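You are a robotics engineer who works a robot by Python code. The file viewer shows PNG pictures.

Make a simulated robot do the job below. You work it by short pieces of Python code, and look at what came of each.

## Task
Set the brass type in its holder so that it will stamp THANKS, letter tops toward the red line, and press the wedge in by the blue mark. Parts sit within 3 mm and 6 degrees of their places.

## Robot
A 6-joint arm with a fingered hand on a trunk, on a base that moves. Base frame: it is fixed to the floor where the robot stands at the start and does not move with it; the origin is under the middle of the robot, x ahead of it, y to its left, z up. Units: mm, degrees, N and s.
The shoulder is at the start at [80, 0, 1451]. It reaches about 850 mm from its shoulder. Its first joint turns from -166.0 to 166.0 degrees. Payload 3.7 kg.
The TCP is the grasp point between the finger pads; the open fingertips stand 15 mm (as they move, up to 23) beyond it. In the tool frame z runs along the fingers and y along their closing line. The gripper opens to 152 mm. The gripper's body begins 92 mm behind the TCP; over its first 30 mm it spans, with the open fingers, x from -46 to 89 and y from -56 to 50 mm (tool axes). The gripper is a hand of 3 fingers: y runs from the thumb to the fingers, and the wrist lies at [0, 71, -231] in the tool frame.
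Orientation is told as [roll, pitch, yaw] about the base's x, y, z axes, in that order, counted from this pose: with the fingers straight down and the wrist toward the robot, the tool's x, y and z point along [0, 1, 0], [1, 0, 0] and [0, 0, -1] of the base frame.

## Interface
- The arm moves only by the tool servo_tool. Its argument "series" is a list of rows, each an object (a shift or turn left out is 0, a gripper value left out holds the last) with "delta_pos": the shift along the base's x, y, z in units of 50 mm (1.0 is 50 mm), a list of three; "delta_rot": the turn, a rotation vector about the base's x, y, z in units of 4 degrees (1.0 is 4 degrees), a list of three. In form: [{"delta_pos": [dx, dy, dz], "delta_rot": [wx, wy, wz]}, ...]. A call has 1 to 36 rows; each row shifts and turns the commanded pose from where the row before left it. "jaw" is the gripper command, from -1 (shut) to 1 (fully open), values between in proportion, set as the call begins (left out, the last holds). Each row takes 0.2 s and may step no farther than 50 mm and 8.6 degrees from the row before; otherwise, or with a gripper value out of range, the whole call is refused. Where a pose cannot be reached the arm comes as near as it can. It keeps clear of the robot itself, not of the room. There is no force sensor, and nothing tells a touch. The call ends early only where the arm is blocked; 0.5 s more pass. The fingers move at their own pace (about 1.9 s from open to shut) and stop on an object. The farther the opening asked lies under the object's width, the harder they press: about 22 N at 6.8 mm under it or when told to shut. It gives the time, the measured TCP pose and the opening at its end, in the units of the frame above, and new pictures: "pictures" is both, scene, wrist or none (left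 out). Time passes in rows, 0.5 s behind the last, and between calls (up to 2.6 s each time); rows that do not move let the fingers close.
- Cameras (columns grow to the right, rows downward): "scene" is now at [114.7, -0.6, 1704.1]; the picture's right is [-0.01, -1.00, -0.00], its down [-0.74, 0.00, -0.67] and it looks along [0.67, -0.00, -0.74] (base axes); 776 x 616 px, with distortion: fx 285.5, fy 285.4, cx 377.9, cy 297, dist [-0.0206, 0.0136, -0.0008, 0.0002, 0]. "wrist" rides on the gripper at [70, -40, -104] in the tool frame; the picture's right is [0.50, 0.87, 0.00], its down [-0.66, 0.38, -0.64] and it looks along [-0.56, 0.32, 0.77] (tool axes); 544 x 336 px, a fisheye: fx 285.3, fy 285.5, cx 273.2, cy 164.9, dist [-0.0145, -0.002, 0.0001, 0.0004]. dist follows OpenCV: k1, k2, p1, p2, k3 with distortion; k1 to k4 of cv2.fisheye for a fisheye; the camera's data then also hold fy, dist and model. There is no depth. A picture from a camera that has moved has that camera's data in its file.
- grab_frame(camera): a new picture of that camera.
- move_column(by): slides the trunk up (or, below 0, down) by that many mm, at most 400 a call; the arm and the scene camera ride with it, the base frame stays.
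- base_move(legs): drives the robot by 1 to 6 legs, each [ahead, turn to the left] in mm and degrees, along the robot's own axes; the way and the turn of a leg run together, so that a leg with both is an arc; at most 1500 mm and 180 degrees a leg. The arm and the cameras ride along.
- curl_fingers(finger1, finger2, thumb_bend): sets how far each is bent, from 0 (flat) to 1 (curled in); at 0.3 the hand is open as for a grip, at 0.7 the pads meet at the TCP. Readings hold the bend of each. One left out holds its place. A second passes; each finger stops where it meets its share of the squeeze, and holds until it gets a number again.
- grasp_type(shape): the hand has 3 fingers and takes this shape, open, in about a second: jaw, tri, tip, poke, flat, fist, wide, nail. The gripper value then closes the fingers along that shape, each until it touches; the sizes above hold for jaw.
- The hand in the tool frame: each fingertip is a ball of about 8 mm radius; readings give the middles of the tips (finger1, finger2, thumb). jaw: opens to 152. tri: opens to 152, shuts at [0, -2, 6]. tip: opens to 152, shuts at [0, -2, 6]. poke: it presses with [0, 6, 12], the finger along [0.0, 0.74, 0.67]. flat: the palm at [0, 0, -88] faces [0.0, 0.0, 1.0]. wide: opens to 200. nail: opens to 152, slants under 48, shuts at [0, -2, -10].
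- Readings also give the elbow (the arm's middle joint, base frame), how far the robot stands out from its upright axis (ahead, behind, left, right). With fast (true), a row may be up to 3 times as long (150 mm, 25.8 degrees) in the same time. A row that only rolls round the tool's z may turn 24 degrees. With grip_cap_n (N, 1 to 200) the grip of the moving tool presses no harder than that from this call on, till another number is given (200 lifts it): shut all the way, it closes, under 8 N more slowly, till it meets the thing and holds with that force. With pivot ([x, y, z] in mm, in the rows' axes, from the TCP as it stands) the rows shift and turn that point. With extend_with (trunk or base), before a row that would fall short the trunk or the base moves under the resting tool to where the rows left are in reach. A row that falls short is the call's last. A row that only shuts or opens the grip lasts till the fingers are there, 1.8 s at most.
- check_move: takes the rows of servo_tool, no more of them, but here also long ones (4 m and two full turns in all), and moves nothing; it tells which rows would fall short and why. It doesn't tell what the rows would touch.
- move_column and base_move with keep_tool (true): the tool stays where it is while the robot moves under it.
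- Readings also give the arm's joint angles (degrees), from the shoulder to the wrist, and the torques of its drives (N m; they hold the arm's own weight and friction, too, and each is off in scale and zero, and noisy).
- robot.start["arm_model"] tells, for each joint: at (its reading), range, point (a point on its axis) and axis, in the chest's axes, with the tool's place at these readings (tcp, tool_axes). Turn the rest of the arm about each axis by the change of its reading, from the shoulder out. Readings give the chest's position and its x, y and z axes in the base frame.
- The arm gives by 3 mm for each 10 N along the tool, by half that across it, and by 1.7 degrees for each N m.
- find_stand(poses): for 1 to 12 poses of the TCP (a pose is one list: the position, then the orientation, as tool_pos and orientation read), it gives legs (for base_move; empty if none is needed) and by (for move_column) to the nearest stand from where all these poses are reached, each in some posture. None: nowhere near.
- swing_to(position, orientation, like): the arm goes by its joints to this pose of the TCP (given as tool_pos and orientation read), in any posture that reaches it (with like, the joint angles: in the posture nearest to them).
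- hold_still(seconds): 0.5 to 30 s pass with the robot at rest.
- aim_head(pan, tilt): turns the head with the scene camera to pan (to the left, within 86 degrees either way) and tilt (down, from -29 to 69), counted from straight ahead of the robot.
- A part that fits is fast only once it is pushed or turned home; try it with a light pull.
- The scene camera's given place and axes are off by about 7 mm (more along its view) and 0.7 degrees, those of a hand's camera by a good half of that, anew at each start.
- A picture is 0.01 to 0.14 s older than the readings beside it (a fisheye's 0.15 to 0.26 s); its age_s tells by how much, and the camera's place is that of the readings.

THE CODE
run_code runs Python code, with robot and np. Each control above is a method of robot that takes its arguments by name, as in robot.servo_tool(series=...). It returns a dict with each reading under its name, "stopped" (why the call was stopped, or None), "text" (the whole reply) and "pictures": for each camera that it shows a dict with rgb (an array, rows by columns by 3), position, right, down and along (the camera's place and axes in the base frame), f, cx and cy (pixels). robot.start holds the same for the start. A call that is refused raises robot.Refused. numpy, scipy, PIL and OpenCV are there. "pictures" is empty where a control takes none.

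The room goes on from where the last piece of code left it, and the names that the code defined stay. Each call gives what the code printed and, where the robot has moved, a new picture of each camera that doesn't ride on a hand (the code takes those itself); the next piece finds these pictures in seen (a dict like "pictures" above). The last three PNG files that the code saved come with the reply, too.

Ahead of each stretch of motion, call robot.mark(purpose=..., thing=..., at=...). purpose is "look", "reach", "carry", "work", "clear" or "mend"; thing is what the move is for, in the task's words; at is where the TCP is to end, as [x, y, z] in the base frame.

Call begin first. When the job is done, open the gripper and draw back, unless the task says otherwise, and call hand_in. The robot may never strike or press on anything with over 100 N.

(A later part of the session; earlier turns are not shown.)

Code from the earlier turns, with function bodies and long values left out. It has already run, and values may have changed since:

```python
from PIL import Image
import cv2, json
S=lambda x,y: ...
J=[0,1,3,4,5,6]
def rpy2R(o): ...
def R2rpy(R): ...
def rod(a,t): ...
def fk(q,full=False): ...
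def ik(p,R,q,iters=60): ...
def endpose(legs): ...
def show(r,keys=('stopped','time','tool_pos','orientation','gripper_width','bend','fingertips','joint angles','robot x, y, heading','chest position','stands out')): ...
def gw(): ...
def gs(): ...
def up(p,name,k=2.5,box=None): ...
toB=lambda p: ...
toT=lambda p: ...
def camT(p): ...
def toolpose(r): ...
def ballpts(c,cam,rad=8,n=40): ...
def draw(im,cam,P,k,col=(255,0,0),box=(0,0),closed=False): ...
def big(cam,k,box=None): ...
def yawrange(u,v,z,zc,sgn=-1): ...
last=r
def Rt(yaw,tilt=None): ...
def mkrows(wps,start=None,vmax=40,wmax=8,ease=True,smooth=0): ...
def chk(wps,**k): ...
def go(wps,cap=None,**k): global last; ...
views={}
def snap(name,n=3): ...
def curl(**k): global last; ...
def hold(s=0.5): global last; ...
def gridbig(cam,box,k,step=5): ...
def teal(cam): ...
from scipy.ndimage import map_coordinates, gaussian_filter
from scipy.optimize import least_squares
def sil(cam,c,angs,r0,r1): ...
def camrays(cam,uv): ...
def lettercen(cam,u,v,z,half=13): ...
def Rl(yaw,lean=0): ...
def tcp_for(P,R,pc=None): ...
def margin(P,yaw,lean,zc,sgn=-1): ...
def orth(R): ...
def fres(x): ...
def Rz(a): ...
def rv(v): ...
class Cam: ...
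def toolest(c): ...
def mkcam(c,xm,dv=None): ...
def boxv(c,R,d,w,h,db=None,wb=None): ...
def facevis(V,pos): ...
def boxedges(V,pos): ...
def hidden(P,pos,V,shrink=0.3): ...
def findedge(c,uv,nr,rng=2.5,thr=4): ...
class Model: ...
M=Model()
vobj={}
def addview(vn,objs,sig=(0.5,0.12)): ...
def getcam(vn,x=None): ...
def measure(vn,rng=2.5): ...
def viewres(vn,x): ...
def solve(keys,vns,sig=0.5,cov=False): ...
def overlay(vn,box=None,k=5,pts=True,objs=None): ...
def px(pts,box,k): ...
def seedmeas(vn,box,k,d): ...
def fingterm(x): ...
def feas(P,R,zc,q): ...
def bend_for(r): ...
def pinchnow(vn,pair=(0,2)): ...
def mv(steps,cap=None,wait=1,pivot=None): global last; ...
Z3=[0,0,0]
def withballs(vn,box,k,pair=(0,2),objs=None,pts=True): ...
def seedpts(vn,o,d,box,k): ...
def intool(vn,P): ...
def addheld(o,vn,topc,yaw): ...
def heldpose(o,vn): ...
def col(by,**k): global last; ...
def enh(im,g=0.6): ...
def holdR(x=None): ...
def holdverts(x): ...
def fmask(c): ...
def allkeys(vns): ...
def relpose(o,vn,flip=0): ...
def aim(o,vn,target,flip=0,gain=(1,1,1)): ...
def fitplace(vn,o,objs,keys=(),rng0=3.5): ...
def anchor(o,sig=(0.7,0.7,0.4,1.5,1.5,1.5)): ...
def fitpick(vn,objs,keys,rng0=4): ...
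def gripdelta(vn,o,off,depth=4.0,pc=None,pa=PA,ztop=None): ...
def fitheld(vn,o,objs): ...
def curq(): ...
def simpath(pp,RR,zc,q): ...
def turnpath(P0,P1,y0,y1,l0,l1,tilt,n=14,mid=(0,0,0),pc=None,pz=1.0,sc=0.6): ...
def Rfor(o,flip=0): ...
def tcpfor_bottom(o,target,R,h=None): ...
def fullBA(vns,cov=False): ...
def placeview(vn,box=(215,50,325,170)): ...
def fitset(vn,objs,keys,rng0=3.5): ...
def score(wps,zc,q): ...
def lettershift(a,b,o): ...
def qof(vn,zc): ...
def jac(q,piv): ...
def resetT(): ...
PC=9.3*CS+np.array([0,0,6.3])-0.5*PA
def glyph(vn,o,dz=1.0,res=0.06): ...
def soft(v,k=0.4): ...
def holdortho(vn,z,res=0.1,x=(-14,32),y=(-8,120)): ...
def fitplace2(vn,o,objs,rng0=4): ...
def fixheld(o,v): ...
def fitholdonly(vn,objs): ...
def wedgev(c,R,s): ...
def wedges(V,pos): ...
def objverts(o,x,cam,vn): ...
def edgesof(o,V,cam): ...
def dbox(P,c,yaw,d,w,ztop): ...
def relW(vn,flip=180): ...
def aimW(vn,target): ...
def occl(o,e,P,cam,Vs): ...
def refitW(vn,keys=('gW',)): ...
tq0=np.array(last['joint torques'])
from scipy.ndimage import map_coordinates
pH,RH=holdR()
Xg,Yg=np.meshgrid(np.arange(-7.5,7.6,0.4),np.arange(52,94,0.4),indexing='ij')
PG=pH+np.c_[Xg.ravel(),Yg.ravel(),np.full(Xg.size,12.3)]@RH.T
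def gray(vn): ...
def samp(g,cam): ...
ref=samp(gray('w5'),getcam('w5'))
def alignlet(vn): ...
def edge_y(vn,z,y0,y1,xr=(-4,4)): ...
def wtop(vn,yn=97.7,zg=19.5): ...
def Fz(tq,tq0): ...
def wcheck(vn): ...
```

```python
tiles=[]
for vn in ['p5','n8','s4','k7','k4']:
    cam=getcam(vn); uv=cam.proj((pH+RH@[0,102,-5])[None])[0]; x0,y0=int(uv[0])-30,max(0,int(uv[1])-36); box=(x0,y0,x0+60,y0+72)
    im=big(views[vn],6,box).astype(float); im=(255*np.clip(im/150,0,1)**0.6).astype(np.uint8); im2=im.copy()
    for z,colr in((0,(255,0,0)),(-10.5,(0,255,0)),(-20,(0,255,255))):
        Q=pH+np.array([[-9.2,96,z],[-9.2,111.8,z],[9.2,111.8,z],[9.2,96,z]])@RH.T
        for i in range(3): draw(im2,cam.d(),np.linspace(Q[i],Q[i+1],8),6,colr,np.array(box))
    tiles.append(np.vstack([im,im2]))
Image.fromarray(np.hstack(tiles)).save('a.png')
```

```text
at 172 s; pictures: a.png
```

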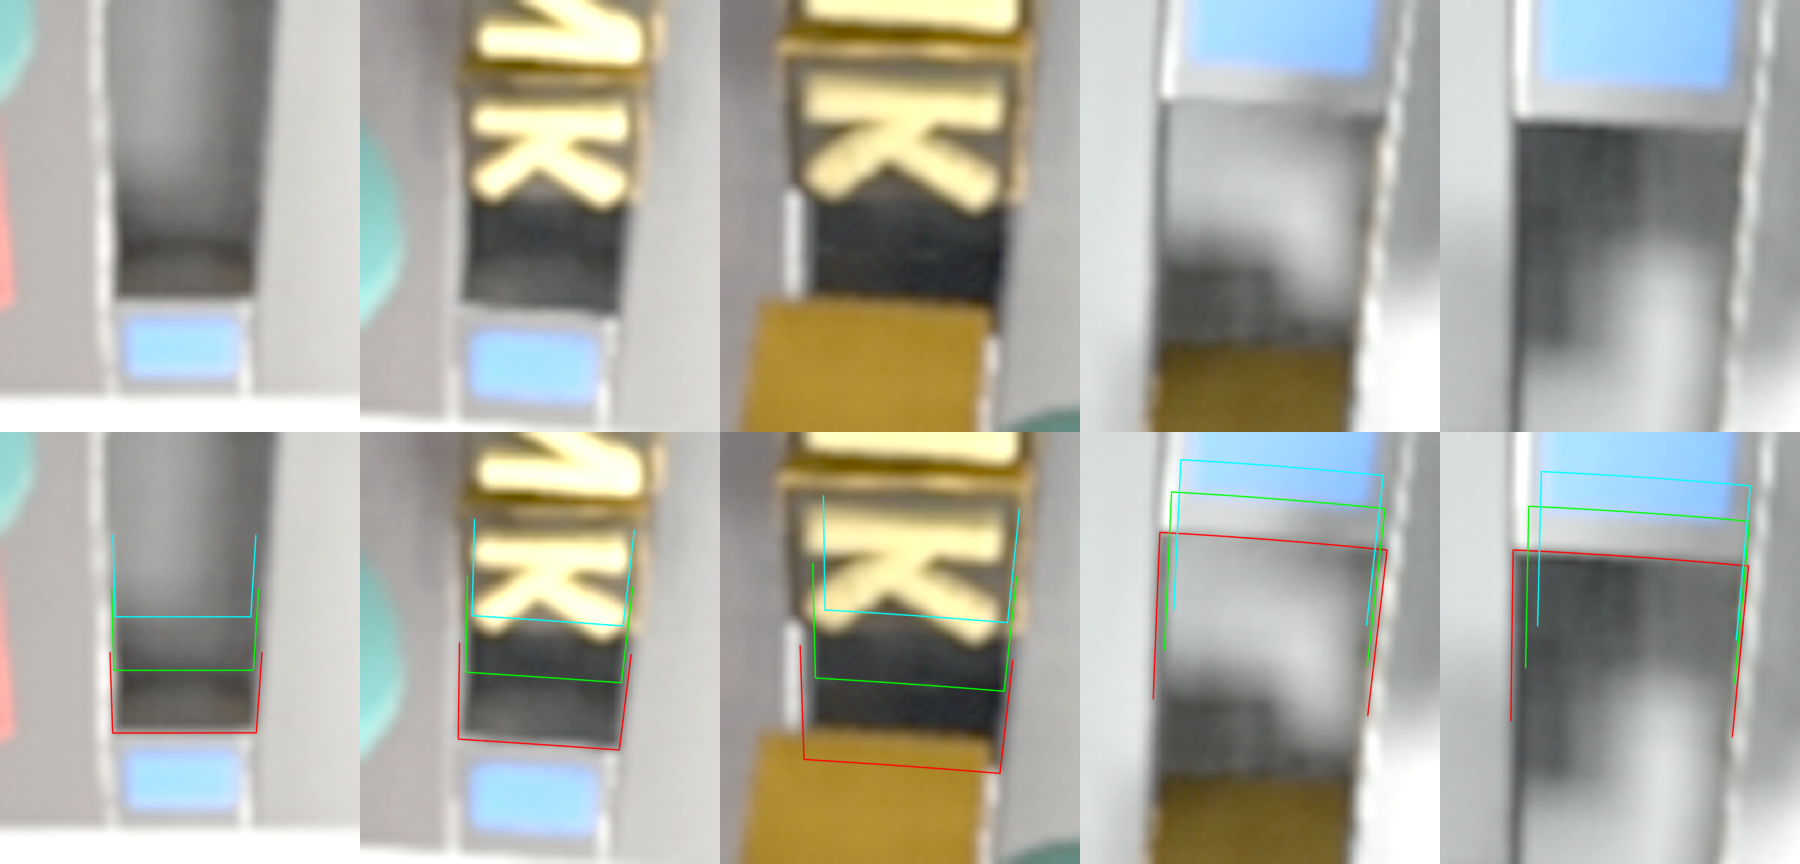

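```python
cam=getcam('w8'); PT_=np.array([3.5,-2,6.])
Wtop=pH+RH@[0,104.5,19.3]
d=Wtop+[0,0,8+4]-(cam.tp+cam.tR@PT_); print('shift',d,'ball centres now',[(cam.tp+cam.tR@t-pH)@RH for t in views['w8']['tips']])
robot.mark(purpose='work',thing='wedge',at=toB(toolpose(last)[0]+d-[0,0,5]).tolist())
curl(finger1=0.62,thumb_bend=0.62)
d[2]+=1.2
mv([([0,0,9],Z3,1),([d[0],d[1],d[2]-9],Z3,1)],wait=0,cap=200)
curl(finger1=0.7,finger2=0.7,thumb_bend=0.7)
snap('w9'); addview('w9',['hold','sS','sK','sN','sA'],sig=(0.8,0.12)); print(alignlet('w9')); cam=getcam('w9')
print('ball centres',[((cam.tp+cam.tR@t-pH)@RH).round(1) for t in views['w9']['tips']])
Image.fromarray(np.hstack([enh(withballs('w9',(185,0,355,200),4,pair=(0,1,2))),enh(big(views['w9'],4,(185,0,355,200)))])).save('a.png')
```

```text
shift [ 0.67 -4.54 18.39] ball centres now [array([-15.04, 103.55,  12.07]), array([ -4.37, 214.92,  53.93]), array([ 15.38, 104.87,   9.78])]
t 172.6 None bend [0.62, 0.09, 0.62] tips [[20.1, 11.3, 6.1], [-94.2, 54.4, -7.5], [0.1, -24.6, 6.2]] w 26.1 at [355.82 328.87 788.7 ] [-11.9  -8.2 152.8]
t 173.5 None at [358.09 324.83 808.3 ] [-12.   -8.2 152.8] moved [ 2.27 -4.03 19.6 ] tips [[20.1, 11.3, 6.1], [-94.2, 54.4, -7.5], [-0.3, -23.9, 5.7]] tq [1.82, 14.78, 0.42, 6.62, -0.58, 0.08, 0.17]
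t 174.8 None bend [0.69, 0.45, 0.7] tips [[7.7, 5.3, 7.9], [-46.5, 26.3, 14.3], [-0.5, -8.1, 6.1]] w 0.2 at [357.96 324.89 808.  ] [-11.9  -8.2 152.8]
(array([ 0.09, -0.53, -0.22,  0.  ,  0.  ,  0.01]), np.float64(0.12725972212170544))
ball centres [array([ -8.2, 104.7,  29.6]), array([ -1.6, 162.2,  37.5]), array([  7.6, 105.3,  31.1])]
at 175 s; pictures: scene, a.png
```

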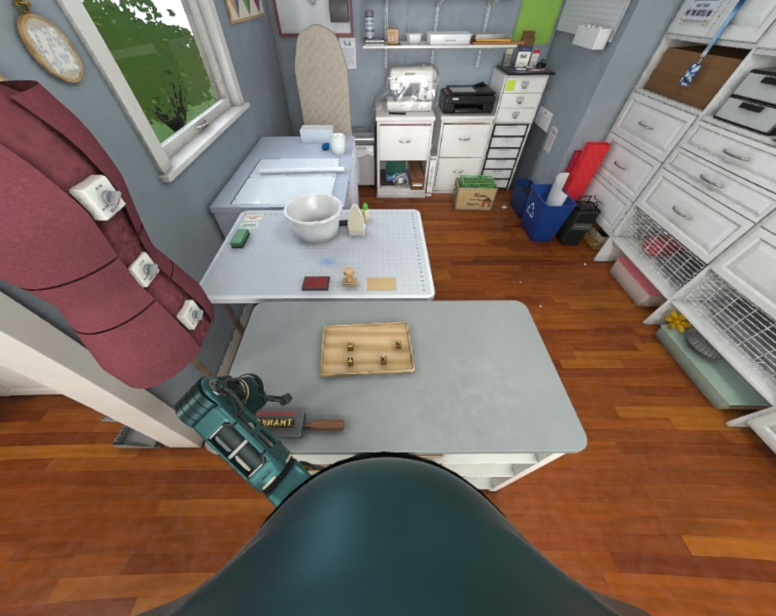

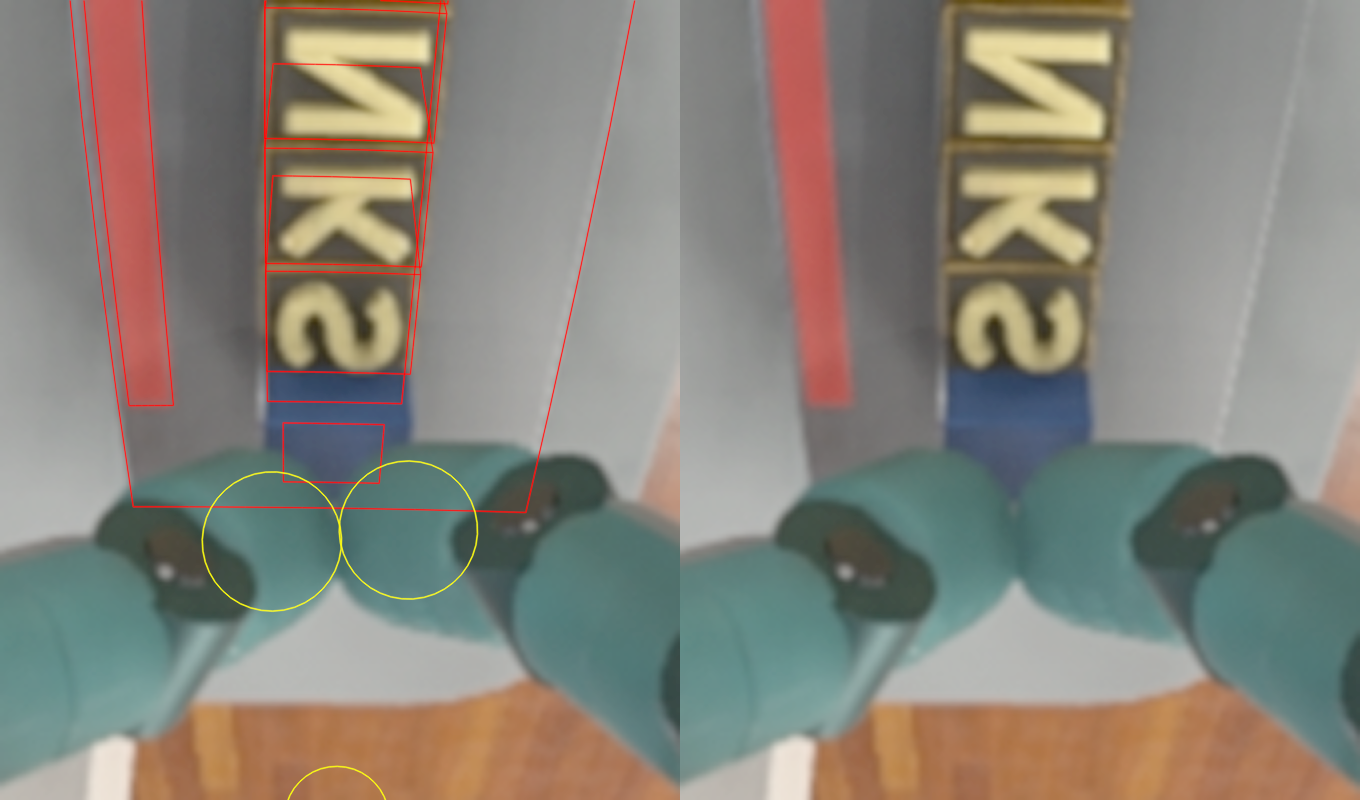

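```python
tq0=np.array([1.7,14.5,0.5,7.0,-0.6,0.09,0.16])
mv([([0,0,-3],Z3,1),([0,0,-7],Z3,4)],wait=2)
print(last['bend'],'force',Fz(last['joint torques'],tq0))
snap('w10'); addview('w10',['hold','sS','sK','sN','sA'],sig=(0.8,0.12)); print(alignlet('w10')); cam=getcam('w10')
print('ball centres',[((cam.tp+cam.tR@t-pH)@RH).round(1) for t in views['w10']['tips']])
Image.fromarray(np.hstack([enh(big(views[v],4,(185,0,355,200))) for v in('w9','w10')])).save('a.png')
```

```text
t 176.3 None at [358.51 324.36 803.9 ] [-12.3  -7.9 152.9] moved [ 0.55 -0.53 -4.1 ] tips [[7.2, 3.6, 5.8], [-8.6, 5.2, 6.4], [0.0, -7.9, 5.9]] tq [1.14, 8.03, 0.48, 2.17, 0.12, -0.42, 0.0]
[0.7, 0.69, 0.7] force [-0.08 -1.9  17.1 ]
(array([-0.51,  0.22, -0.27,  0.  ,  0.  ,  0.  ]), np.float64(0.1571305699830815))
ball centres [array([ -5.7, 103.5,  26.9]), array([  0.2, 118. ,  29.9]), array([  7.8, 104.6,  26.8])]
at 176 s; pictures: scene, a.png
```

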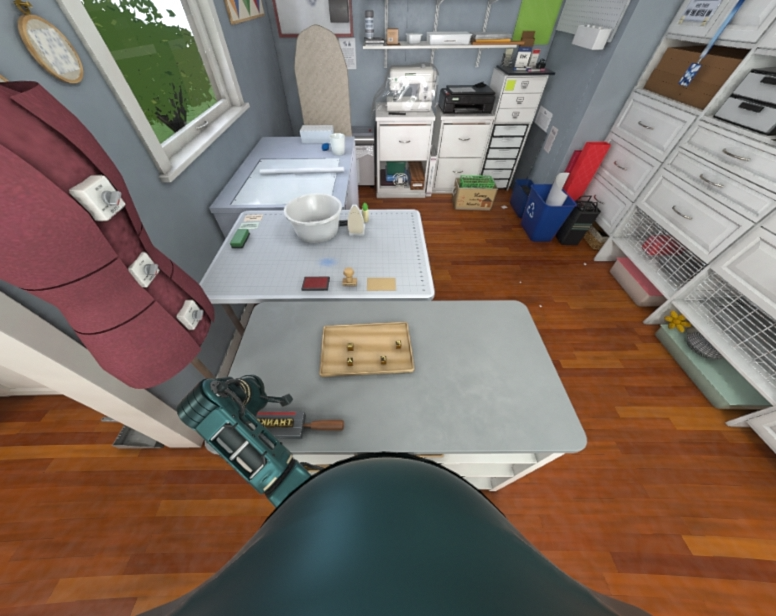

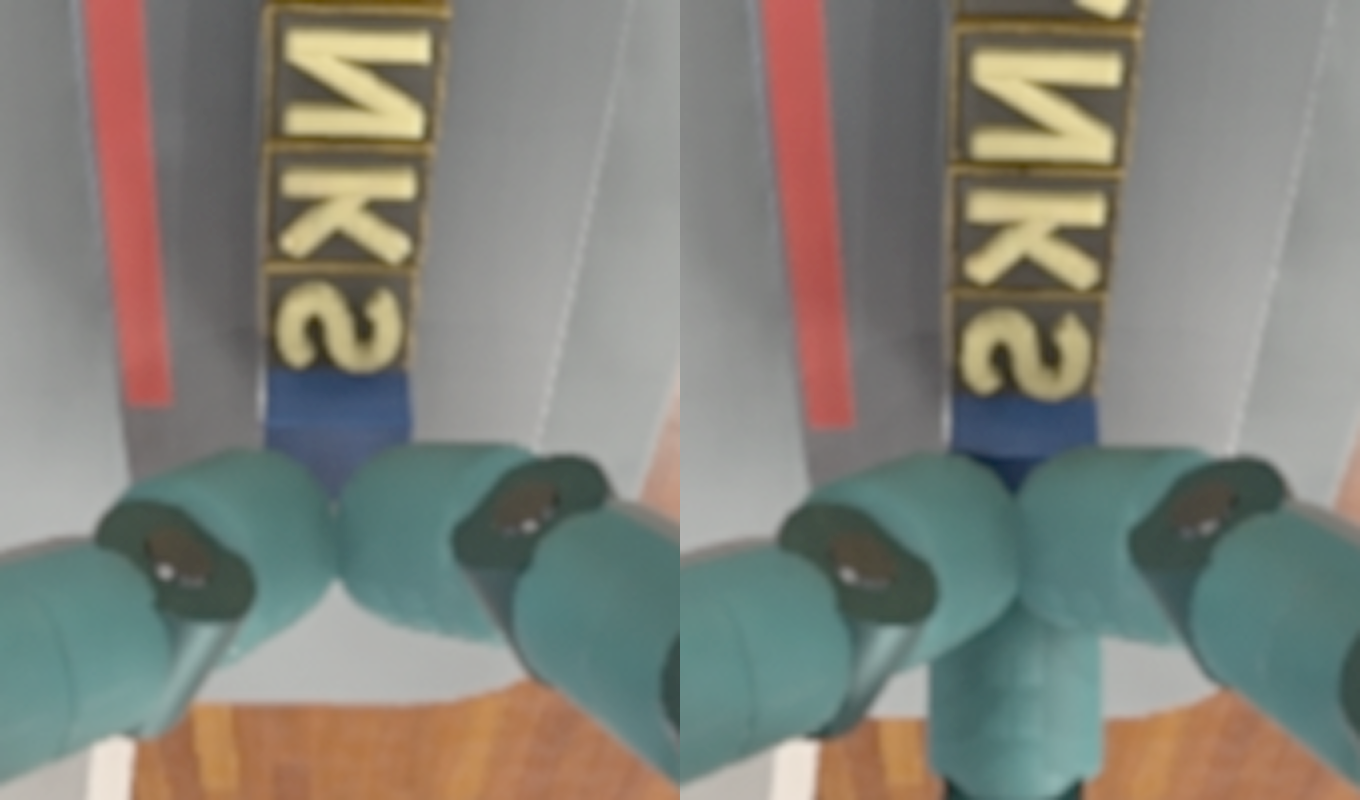

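```python
wtop('w9'); wtop('w10')
mv([([0,0,-4.5],Z3,3)],wait=1)
print(last['bend'],'force',Fz(last['joint torques'],tq0))
snap('w11'); addview('w11',['hold','sS','sK','sN','sA'],sig=(0.8,0.12)); print(alignlet('w11')); cam=getcam('w11'); wtop('w11')
print('ball centres',[((cam.tp+cam.tR@t-pH)@RH).round(1) for t in views['w11']['tips']])
Image.fromarray(np.hstack([enh(big(views[v],4,(185,0,355,200))) for v in('w10','w11')])).save('a.png')
```

```text
w9 cam [  3.82   5.9  116.82] edges at z=19.5: 96.75 107.05 -> top z 18.48 15.6
w10 cam [  3.83   5.36 112.04] edges at z=19.5: 98.1 115.3 -> top z 19.9 23.04
t 177.6 None at [359.25 324.68 802.8 ] [-12.6  -7.8 152.9] moved [ 0.74  0.32 -1.1 ] tips [[7.2, 3.6, 5.8], [-8.6, 5.2, 6.4], [-0.1, -6.6, 6.7]] tq [0.58, 4.39, 0.68, -0.91, 0.87, -0.8, -0.06]
[0.7, 0.69, 0.71] force [ 0.03 -3.93 27.75]
(array([ 0.19, -0.18, -0.37, -0.  ,  0.01, -0.01]), np.float64(0.14650633967529694))
w11 cam [  4.51   4.94 110.61] edges at z=19.5: 97.75 116.95 -> top z 19.55 24.26
ball centres [array([ -4.7, 103.4,  25.8]), array([  1.2, 117.8,  28.8]), array([  7.7, 105.3,  25.1])]
at 178 s; pictures: scene, a.png
```

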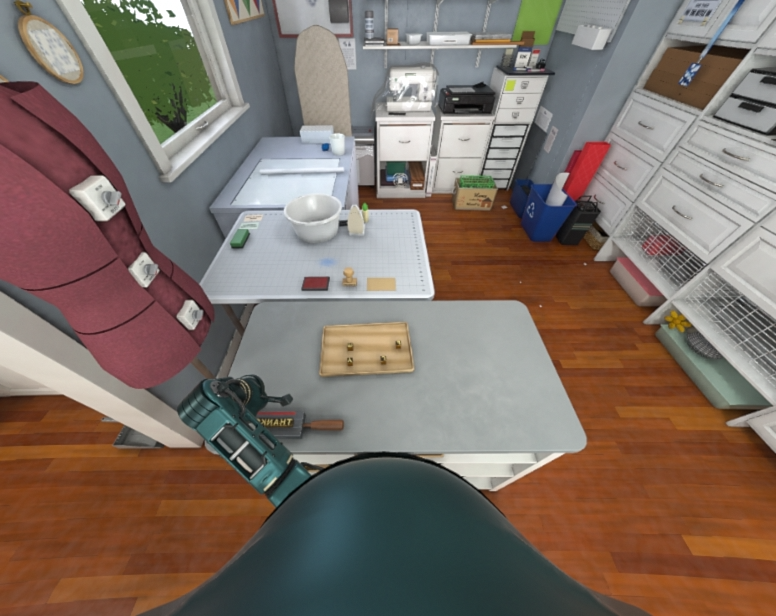

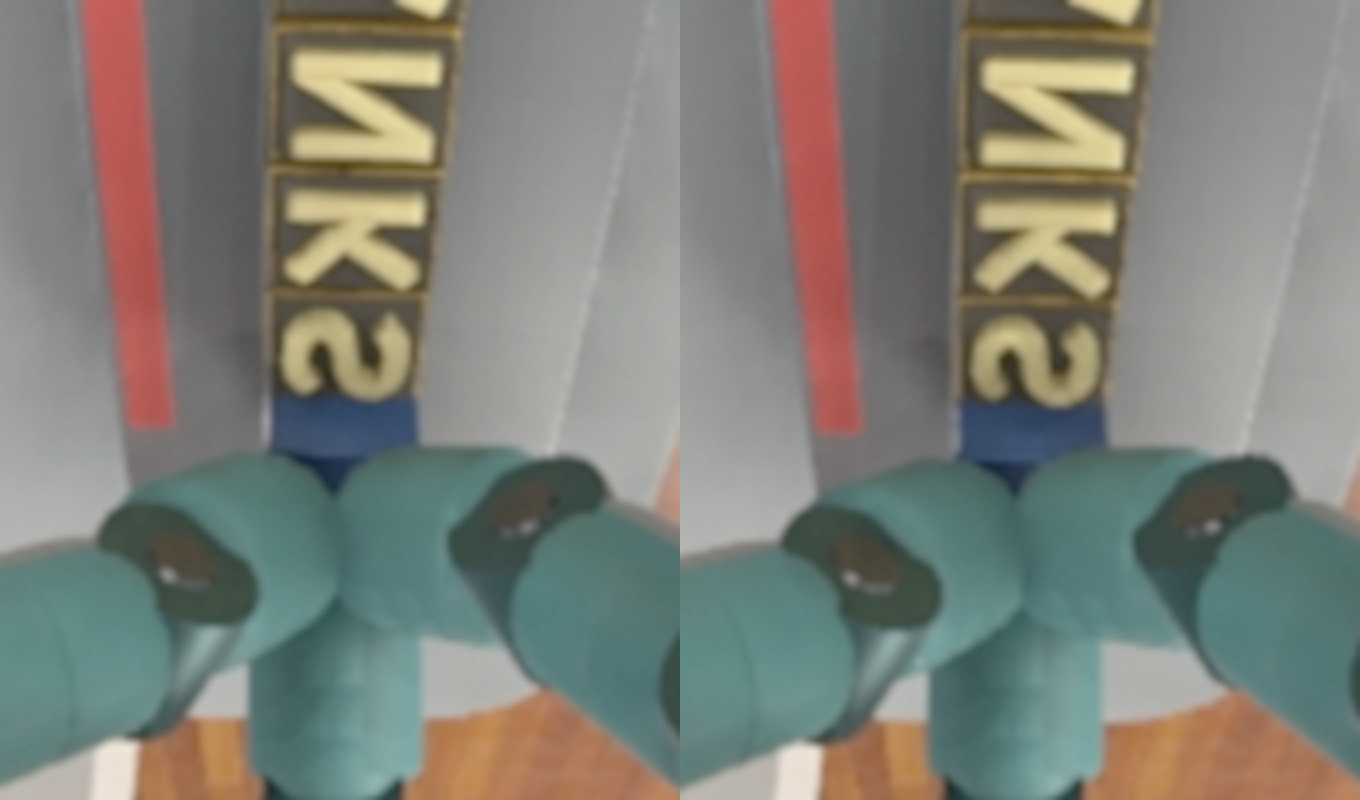

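```python
robot.mark(purpose='reach',thing='wedge',at=toB(np.array([356.6,328.8,792.5])).tolist())
mv([([0,0,11],Z3,2),([0,2,3],Z3,1)],wait=0,cap=12)
curl(finger1=0.62,finger2=0.5,thumb_bend=0.62)
snap('w12'); addview('w12',['hold','sS','sK','sN','sA'],sig=(0.8,0.12)); print(alignlet('w12')); cam=getcam('w12'); wtop('w12')
print('ball centres',[((cam.tp+cam.tR@t-pH)@RH).round(1) for t in views['w12']['tips']], 'PC',(cam.tp+cam.tR@PC-pH)@RH)
Image.fromarray(np.hstack([enh(withballs('w12',(185,0,355,200),4,pair=(0,1,2))),enh(big(views['w12'],4,(185,0,355,200)))])).save('a.png')
```

```text
t 178.7 None at [357.54 326.88 807.2 ] [-12.   -8.2 153. ] moved [-1.71  2.21  4.4 ] tips [[8.0, 4.9, 6.4], [-8.1, 3.5, 5.5], [-0.4, -10.1, 5.4]] tq [1.8, 13.65, 0.44, 6.18, -0.52, 0.14, 0.12]
t 180.0 None bend [0.63, 0.63, 0.62] tips [[19.9, 10.3, 5.7], [-20.3, 11.0, 4.8], [-0.6, -24.3, 7.0]] w 25.2 at [357.53 326.66 807.  ] [-11.9  -8.2 153. ]
(array([-0.36,  0.67, -0.07, -0.  ,  0.01, -0.02]), np.float64(0.14565744961817859))
w12 cam [  3.82   8.39 116.33] edges at z=19.5: 97.3 112.7 -> top z 19.06 20.99
ball centres [array([-18.4,  98.3,  29.4]), array([ -0.2, 133. ,  38.6]), array([ 21.7, 100.8,  27.4])] PC [  0.81 101.98  29.1 ]
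at 180 s; pictures: scene, a.png
```

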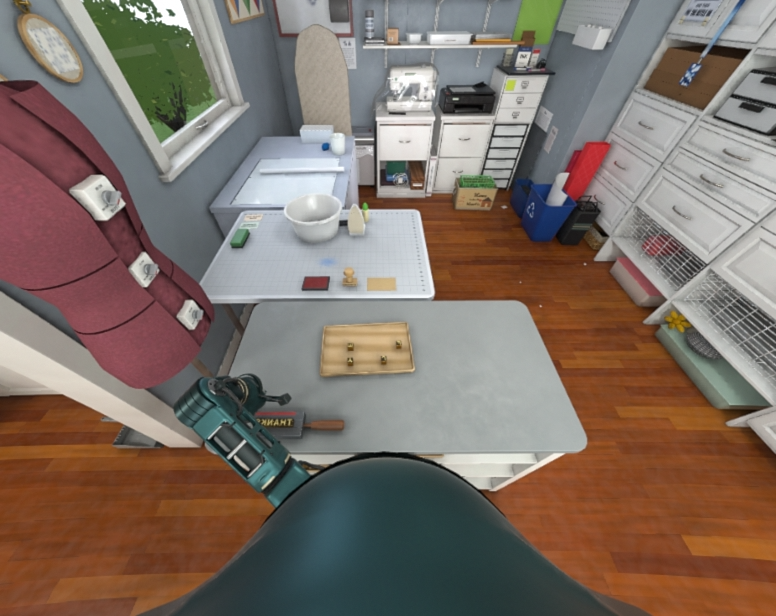

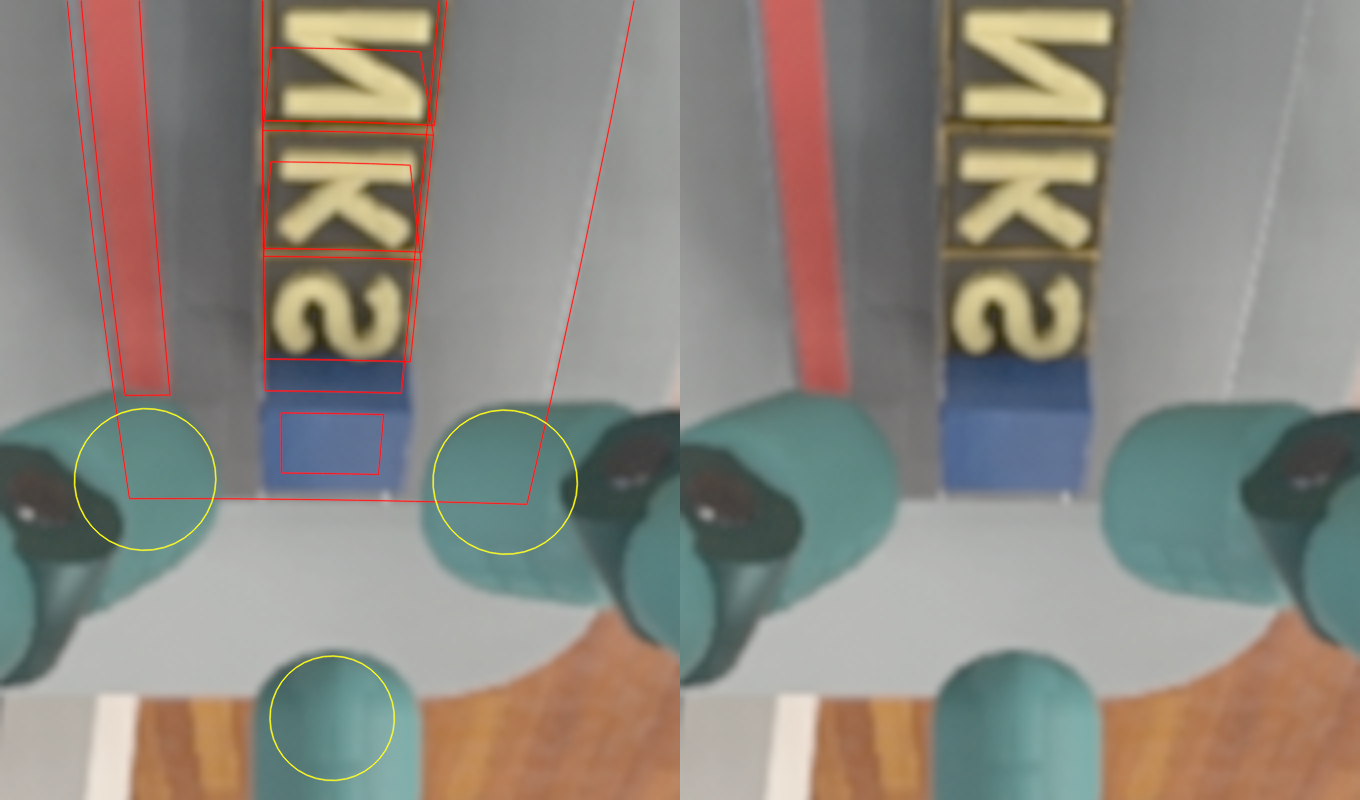

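```python
mv([([-0.8,2.4,-4],Z3,1),([0,0,-10.3],Z3,2)],wait=0)
curl(finger1=0.66,thumb_bend=0.65)
tq0=np.array(last['joint torques'])
wcheck('w13'); cam=getcam('w13'); print('PC',(cam.tp+cam.tR@PC-pH)@RH)
robot.mark(purpose='work',thing='wedge',at=toB(toolpose(last)[0]+[0,0,2.5]).tolist())
mv([([0,0,2.6],Z3,2)],wait=2)
wcheck('w14'); cam=getcam('w14'); print('PC',(cam.tp+cam.tR@PC-pH)@RH)
Image.fromarray(np.hstack([enh(big(views[v],5,(185,0,355,170))) for v in('w13','w14')])).save('a.png')
```

```text
t 181.1 None at [356.37 329.86 791.7 ] [-11.9  -8.2 153. ] moved [ -1.16   3.2  -15.3 ] tips [[19.9, 10.3, 5.7], [-38.4, 21.4, 6.1], [-0.6, -24.3, 7.0]] tq [1.67, 14.08, 0.48, 7.11, -0.7, 0.01, 0.18]
t 182.2 None bend [0.65, 0.5, 0.64] tips [[15.0, 9.3, 6.8], [-40.5, 22.9, 5.8], [-0.3, -17.9, 6.6]] w 15.8 at [356.53 329.5  791.3 ] [-11.9  -8.3 152.9]
(array([ 0.58, -0.1 ,  0.58, -0.  ,  0.01, -0.  ]), np.float64(0.16177421029829686))
w13 cam [  3.09  10.3  101.39] edges at z=19.5: 97.6 111.05 -> top z 19.41 19.46
force on hand [-0. -0. -0.]
PC [ -0.01 103.87  14.14]
t 183.1 None at [357.09 327.67 794.6 ] [-11.9  -8.3 152.9] moved [ 0.56 -1.83  3.3 ] tips [[14.9, 9.2, 7.6], [-40.5, 22.9, 5.8], [-0.3, -17.9, 6.6]] tq [1.18, 16.05, 0.57, 8.82, -0.39, 0.35, 0.27]
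(array([ 0.01,  0.81,  0.05, -0.  ,  0.01, -0.01]), np.float64(0.1534053544084463))
w14 cam [  3.06  10.35 102.66] edges at z=19.5: 97.55 111.3 -> top z 19.36 19.66
force on hand [ 1.28  1.08 -4.99]
PC [  0.01 103.99  15.49]
at 183 s; pictures: scene, a.png
```

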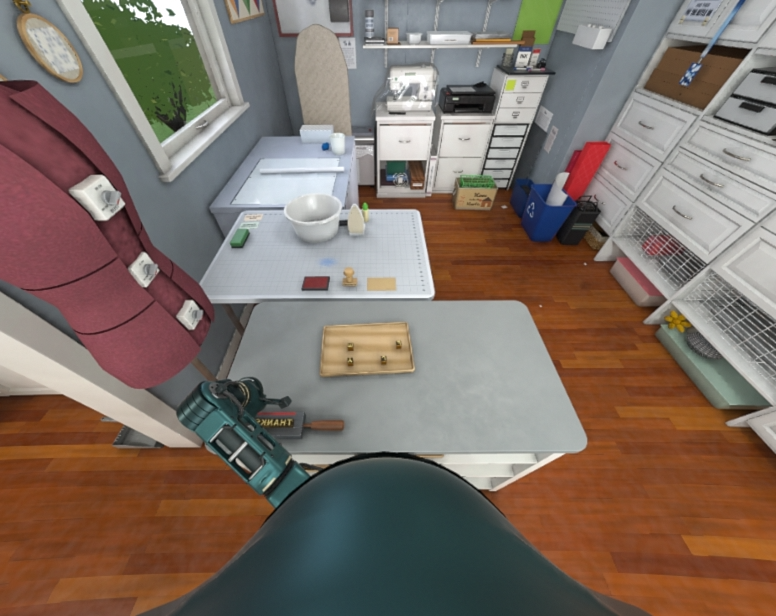

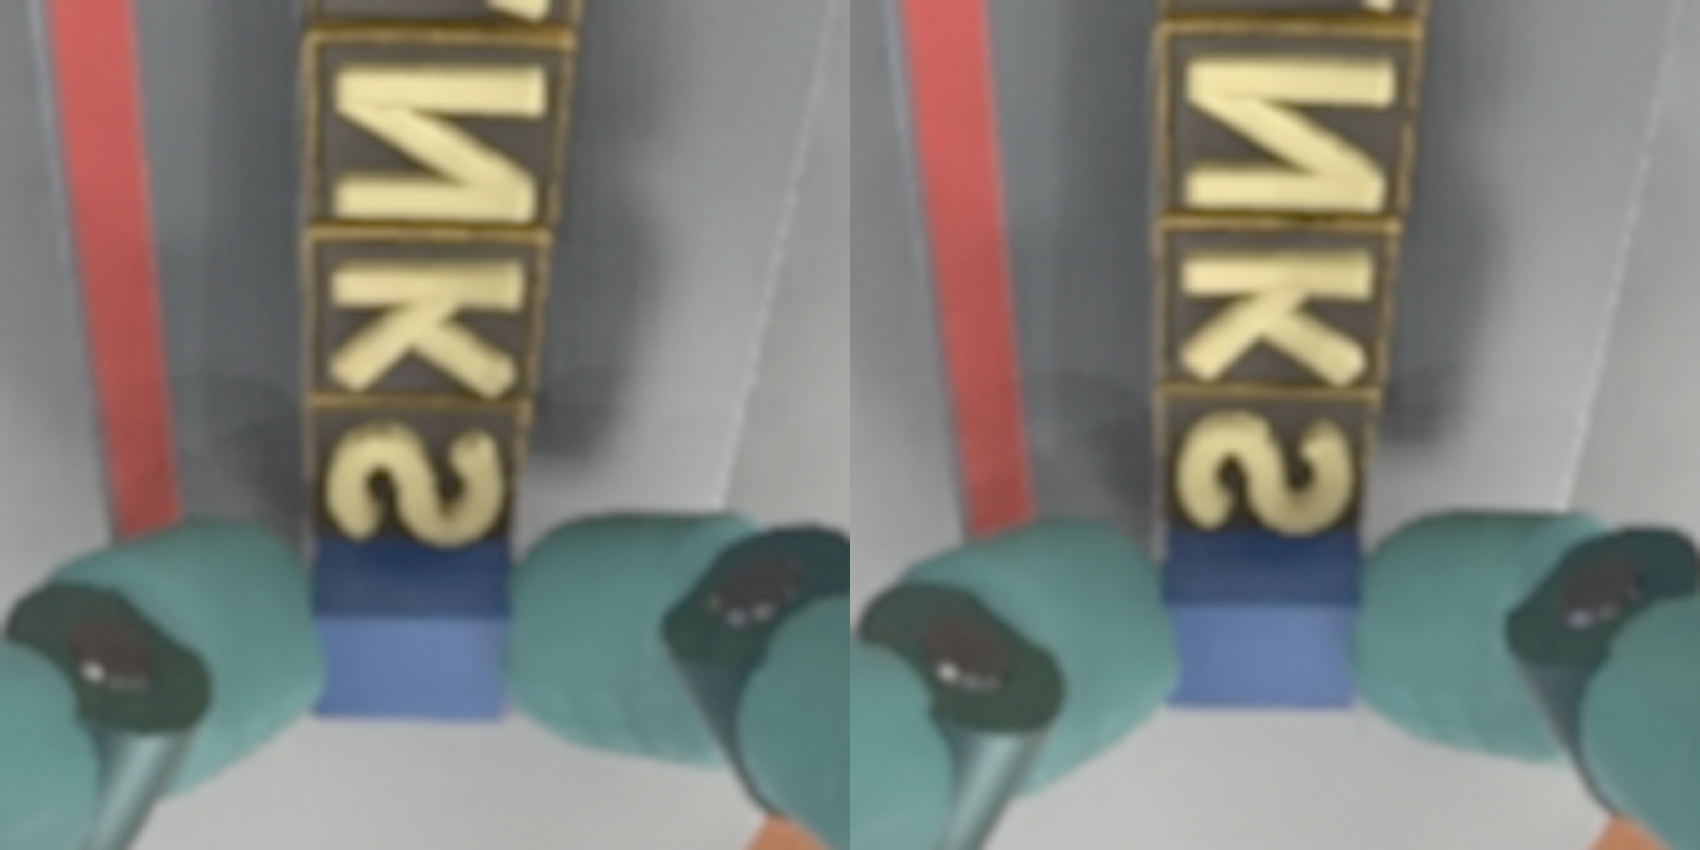

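```python
p0,R0w=toolpose(last); end=np.array([385,262,915.]); Re=Rl(146,25)
wps=[(p0+[0,0,26],R0w,20),(end,Re)]
rows,pp,RR=mkrows(wps); print(len(rows),robot.check_move(series=rows)['text']); print((pp-p0).round(0))
```

```text
6 every row is in reach
fingertips at the last pose, as now bent (base frame): [[713.0, 0.0, 905.0], [749.0, 36.0, 930.0], [740.0, -15.0, 907.0]]
[[  0.   0.   0.]
 [  0.   0.   9.]
 [  0.   0.  26.]
 [  8. -18.  52.]
 [ 16. -37.  80.]
 [ 24. -56. 107.]
 [ 28. -66. 120.]]
at 183 s; pictures: scene
```

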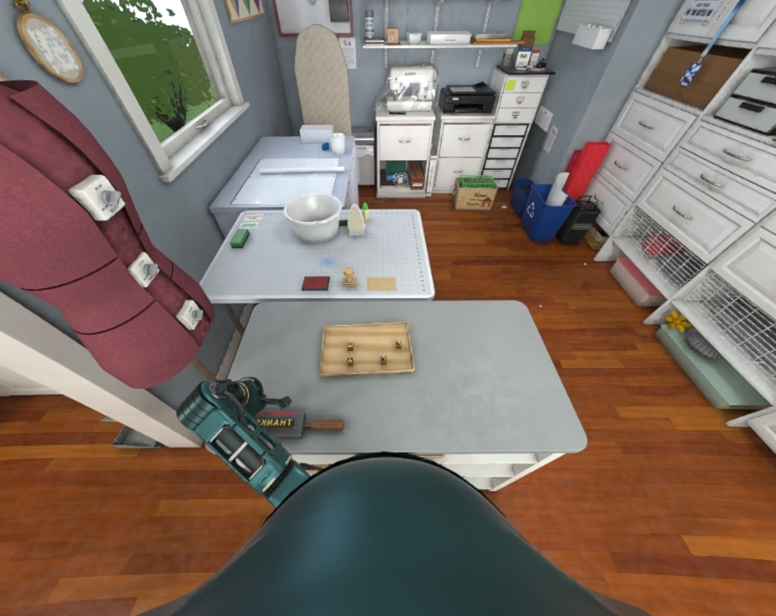

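```python
robot.mark(purpose='clear',thing='wedge',at=toB(end).tolist())
curl(finger1=0.62,thumb_bend=0.62)
rows,pp,RR=mkrows(wps)
last=robot.servo_tool(series=rows+[{'delta_pos':[0,0,0]}]*2,jaw=1.0)
print(last['stopped'],toolpose(last)[0],last['gripper_width'],last['fingertips'])
fitholdonly('z1',['sT','sH','sA','sN','sK','sS'])
im=holdortho('z1',12.3,res=0.1,x=(-34,34),y=(-25,140))
Image.fromarray(enh(im)).save('a.png')
Image.fromarray(enh(im[:,::-1].copy())).save('b.png')
Image.fromarray(enh(big(views['z1'],3,(0,0,544,336)))).save('c.png')
```

```text
t 184.1 None bend [0.62, 0.5, 0.62] tips [[19.9, 12.0, 6.9], [-40.5, 22.9, 5.8], [0.1, -23.3, 5.5]] w 26.1 at [357.09 328.43 795.4 ] [-11.9  -8.2 153. ]
None [384.27 262.73 914.5 ] 151.7 [[72.9, 42.1, 6.8], [-73.1, 41.8, 6.4], [0.4, -83.9, 6.0]]
dv [ 0.28  0.05 -0.35 -0.01 -0.03  0.02]
at 186 s; pictures: scene, a.png, b.png, c.png
```

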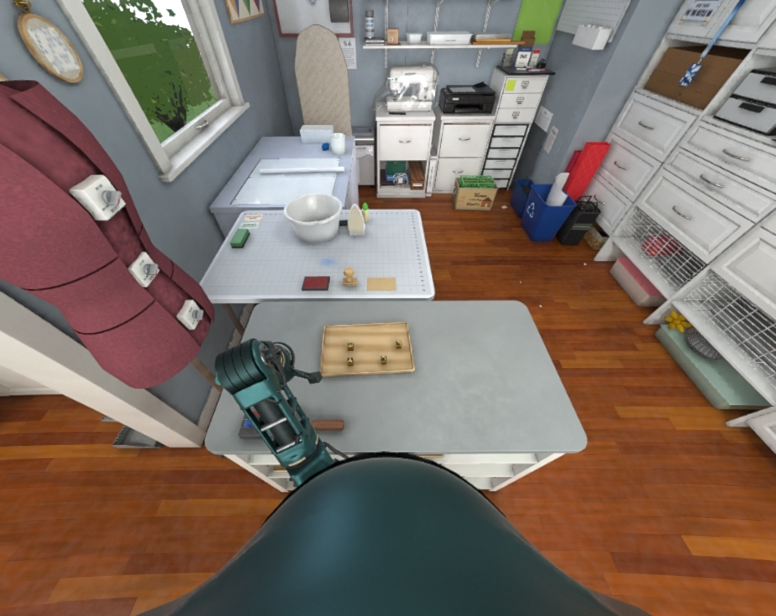

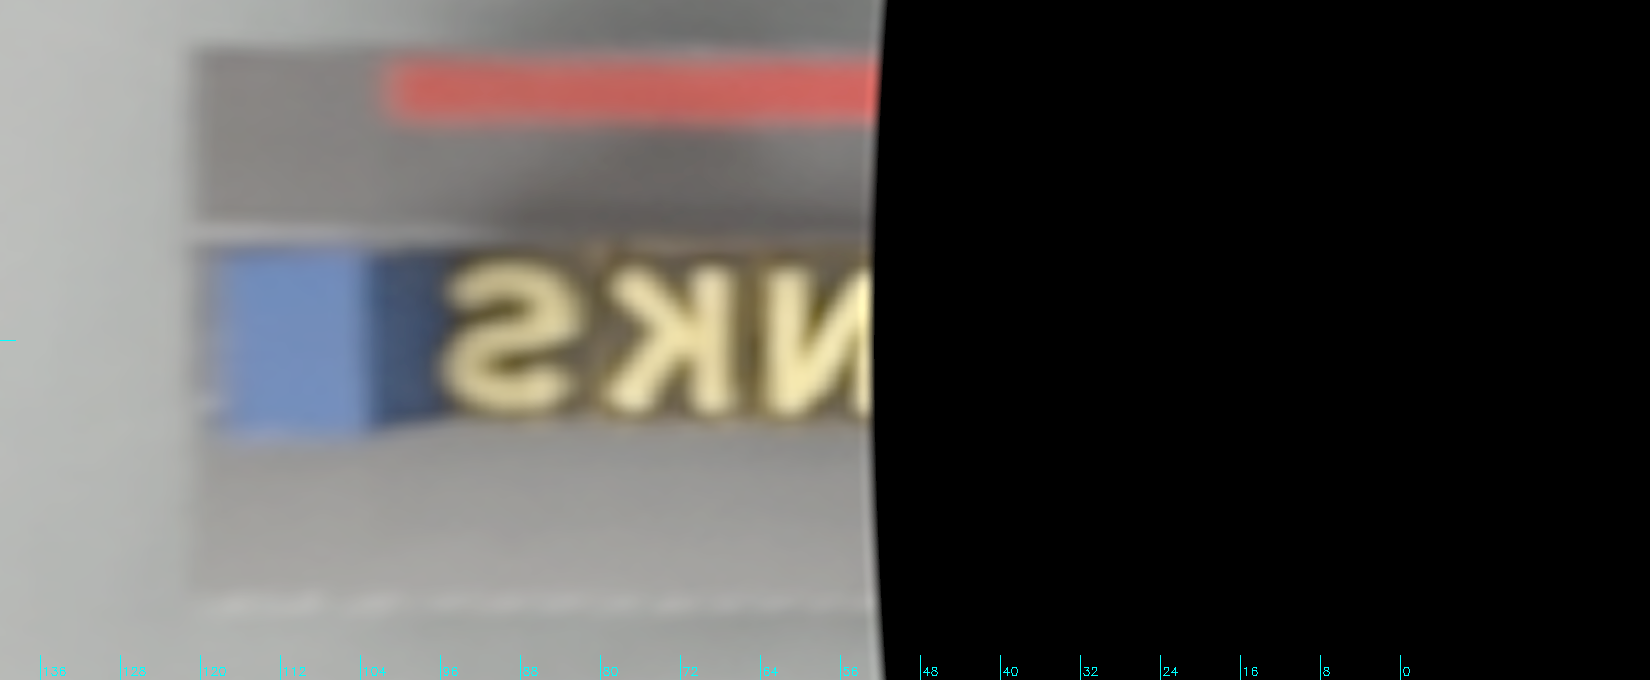

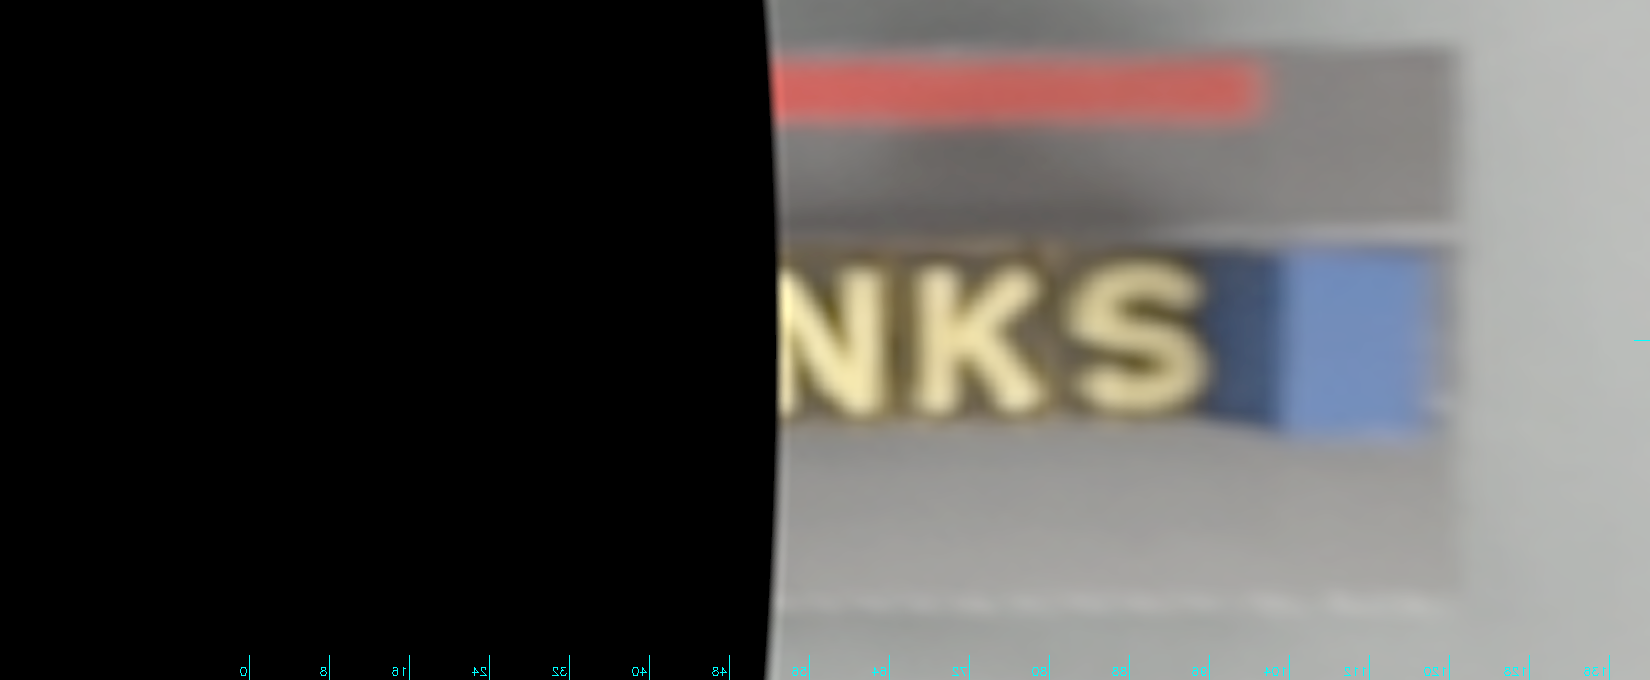

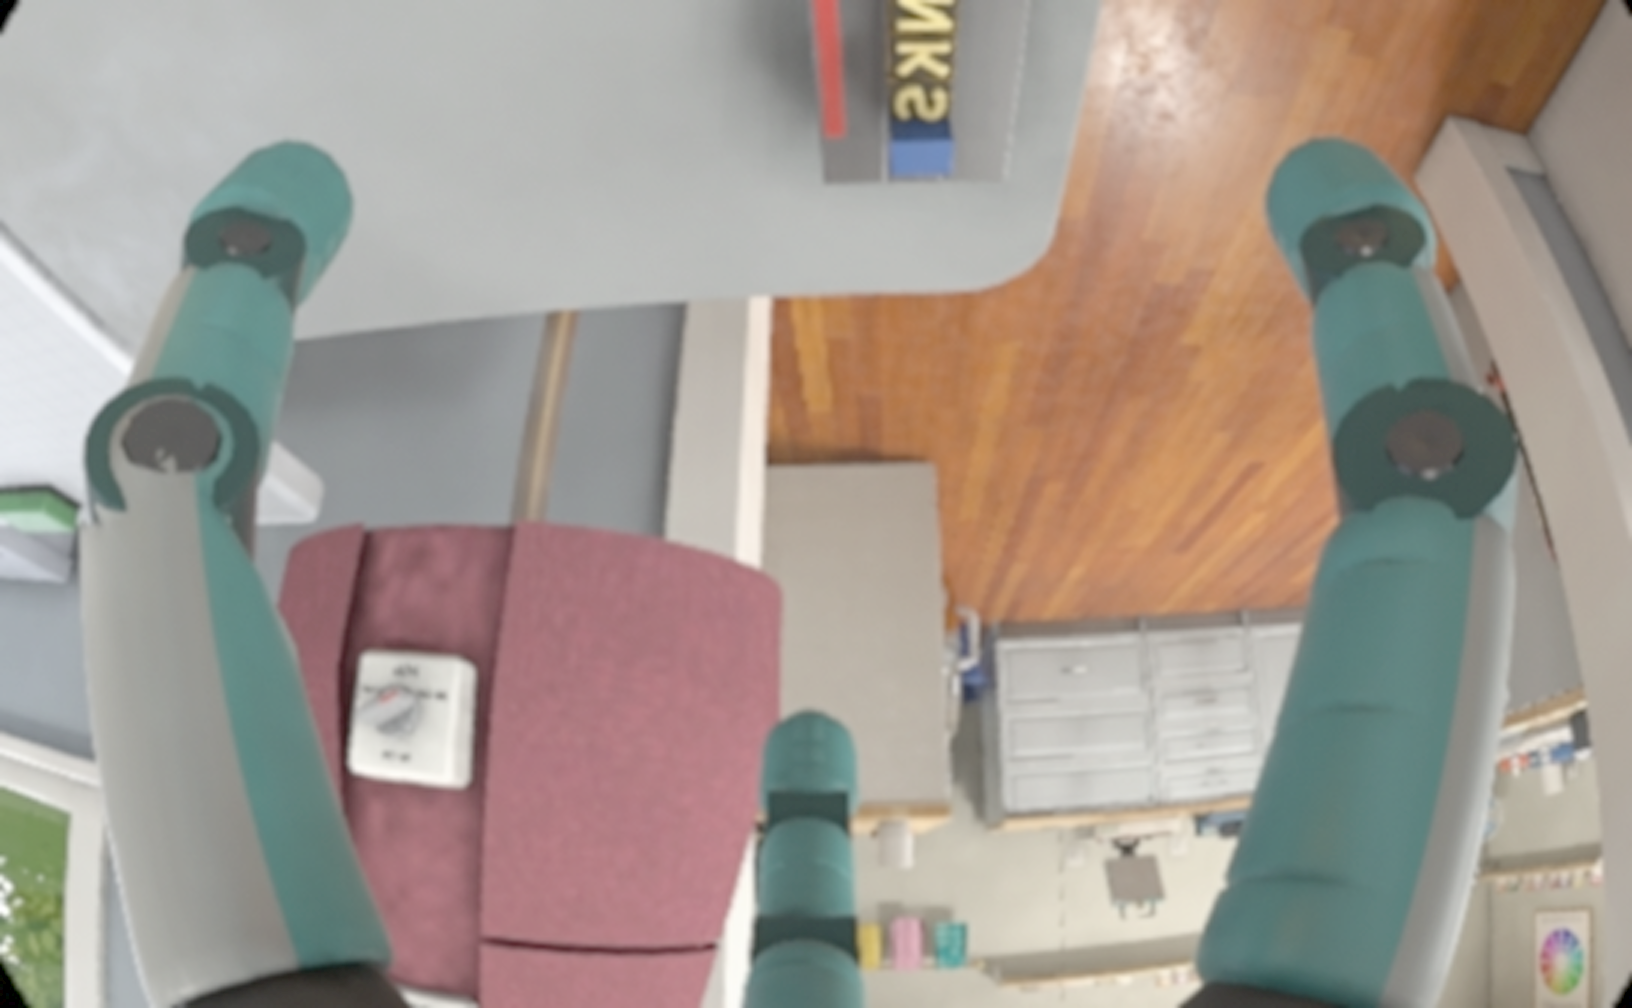

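```python
im1=holdortho('w14',12.3,res=0.08,x=(-12,30),y=(36,118))[:,::-1]
cands=[v for v in('a8','a7','t10','n8','n4')]
ims=[cv2.resize(enh(holdortho(v,12.3,res=0.1,x=(-12,30),y=(-6,96))[:,::-1].copy()),(im1.shape[1],int(420*im1.shape[1]/1020))) for v in('a8','n8')]
Image.fromarray(np.vstack([enh(im1.copy())]+ims)).save('a.png')
```

```text
at 186 s; pictures: a.png
```

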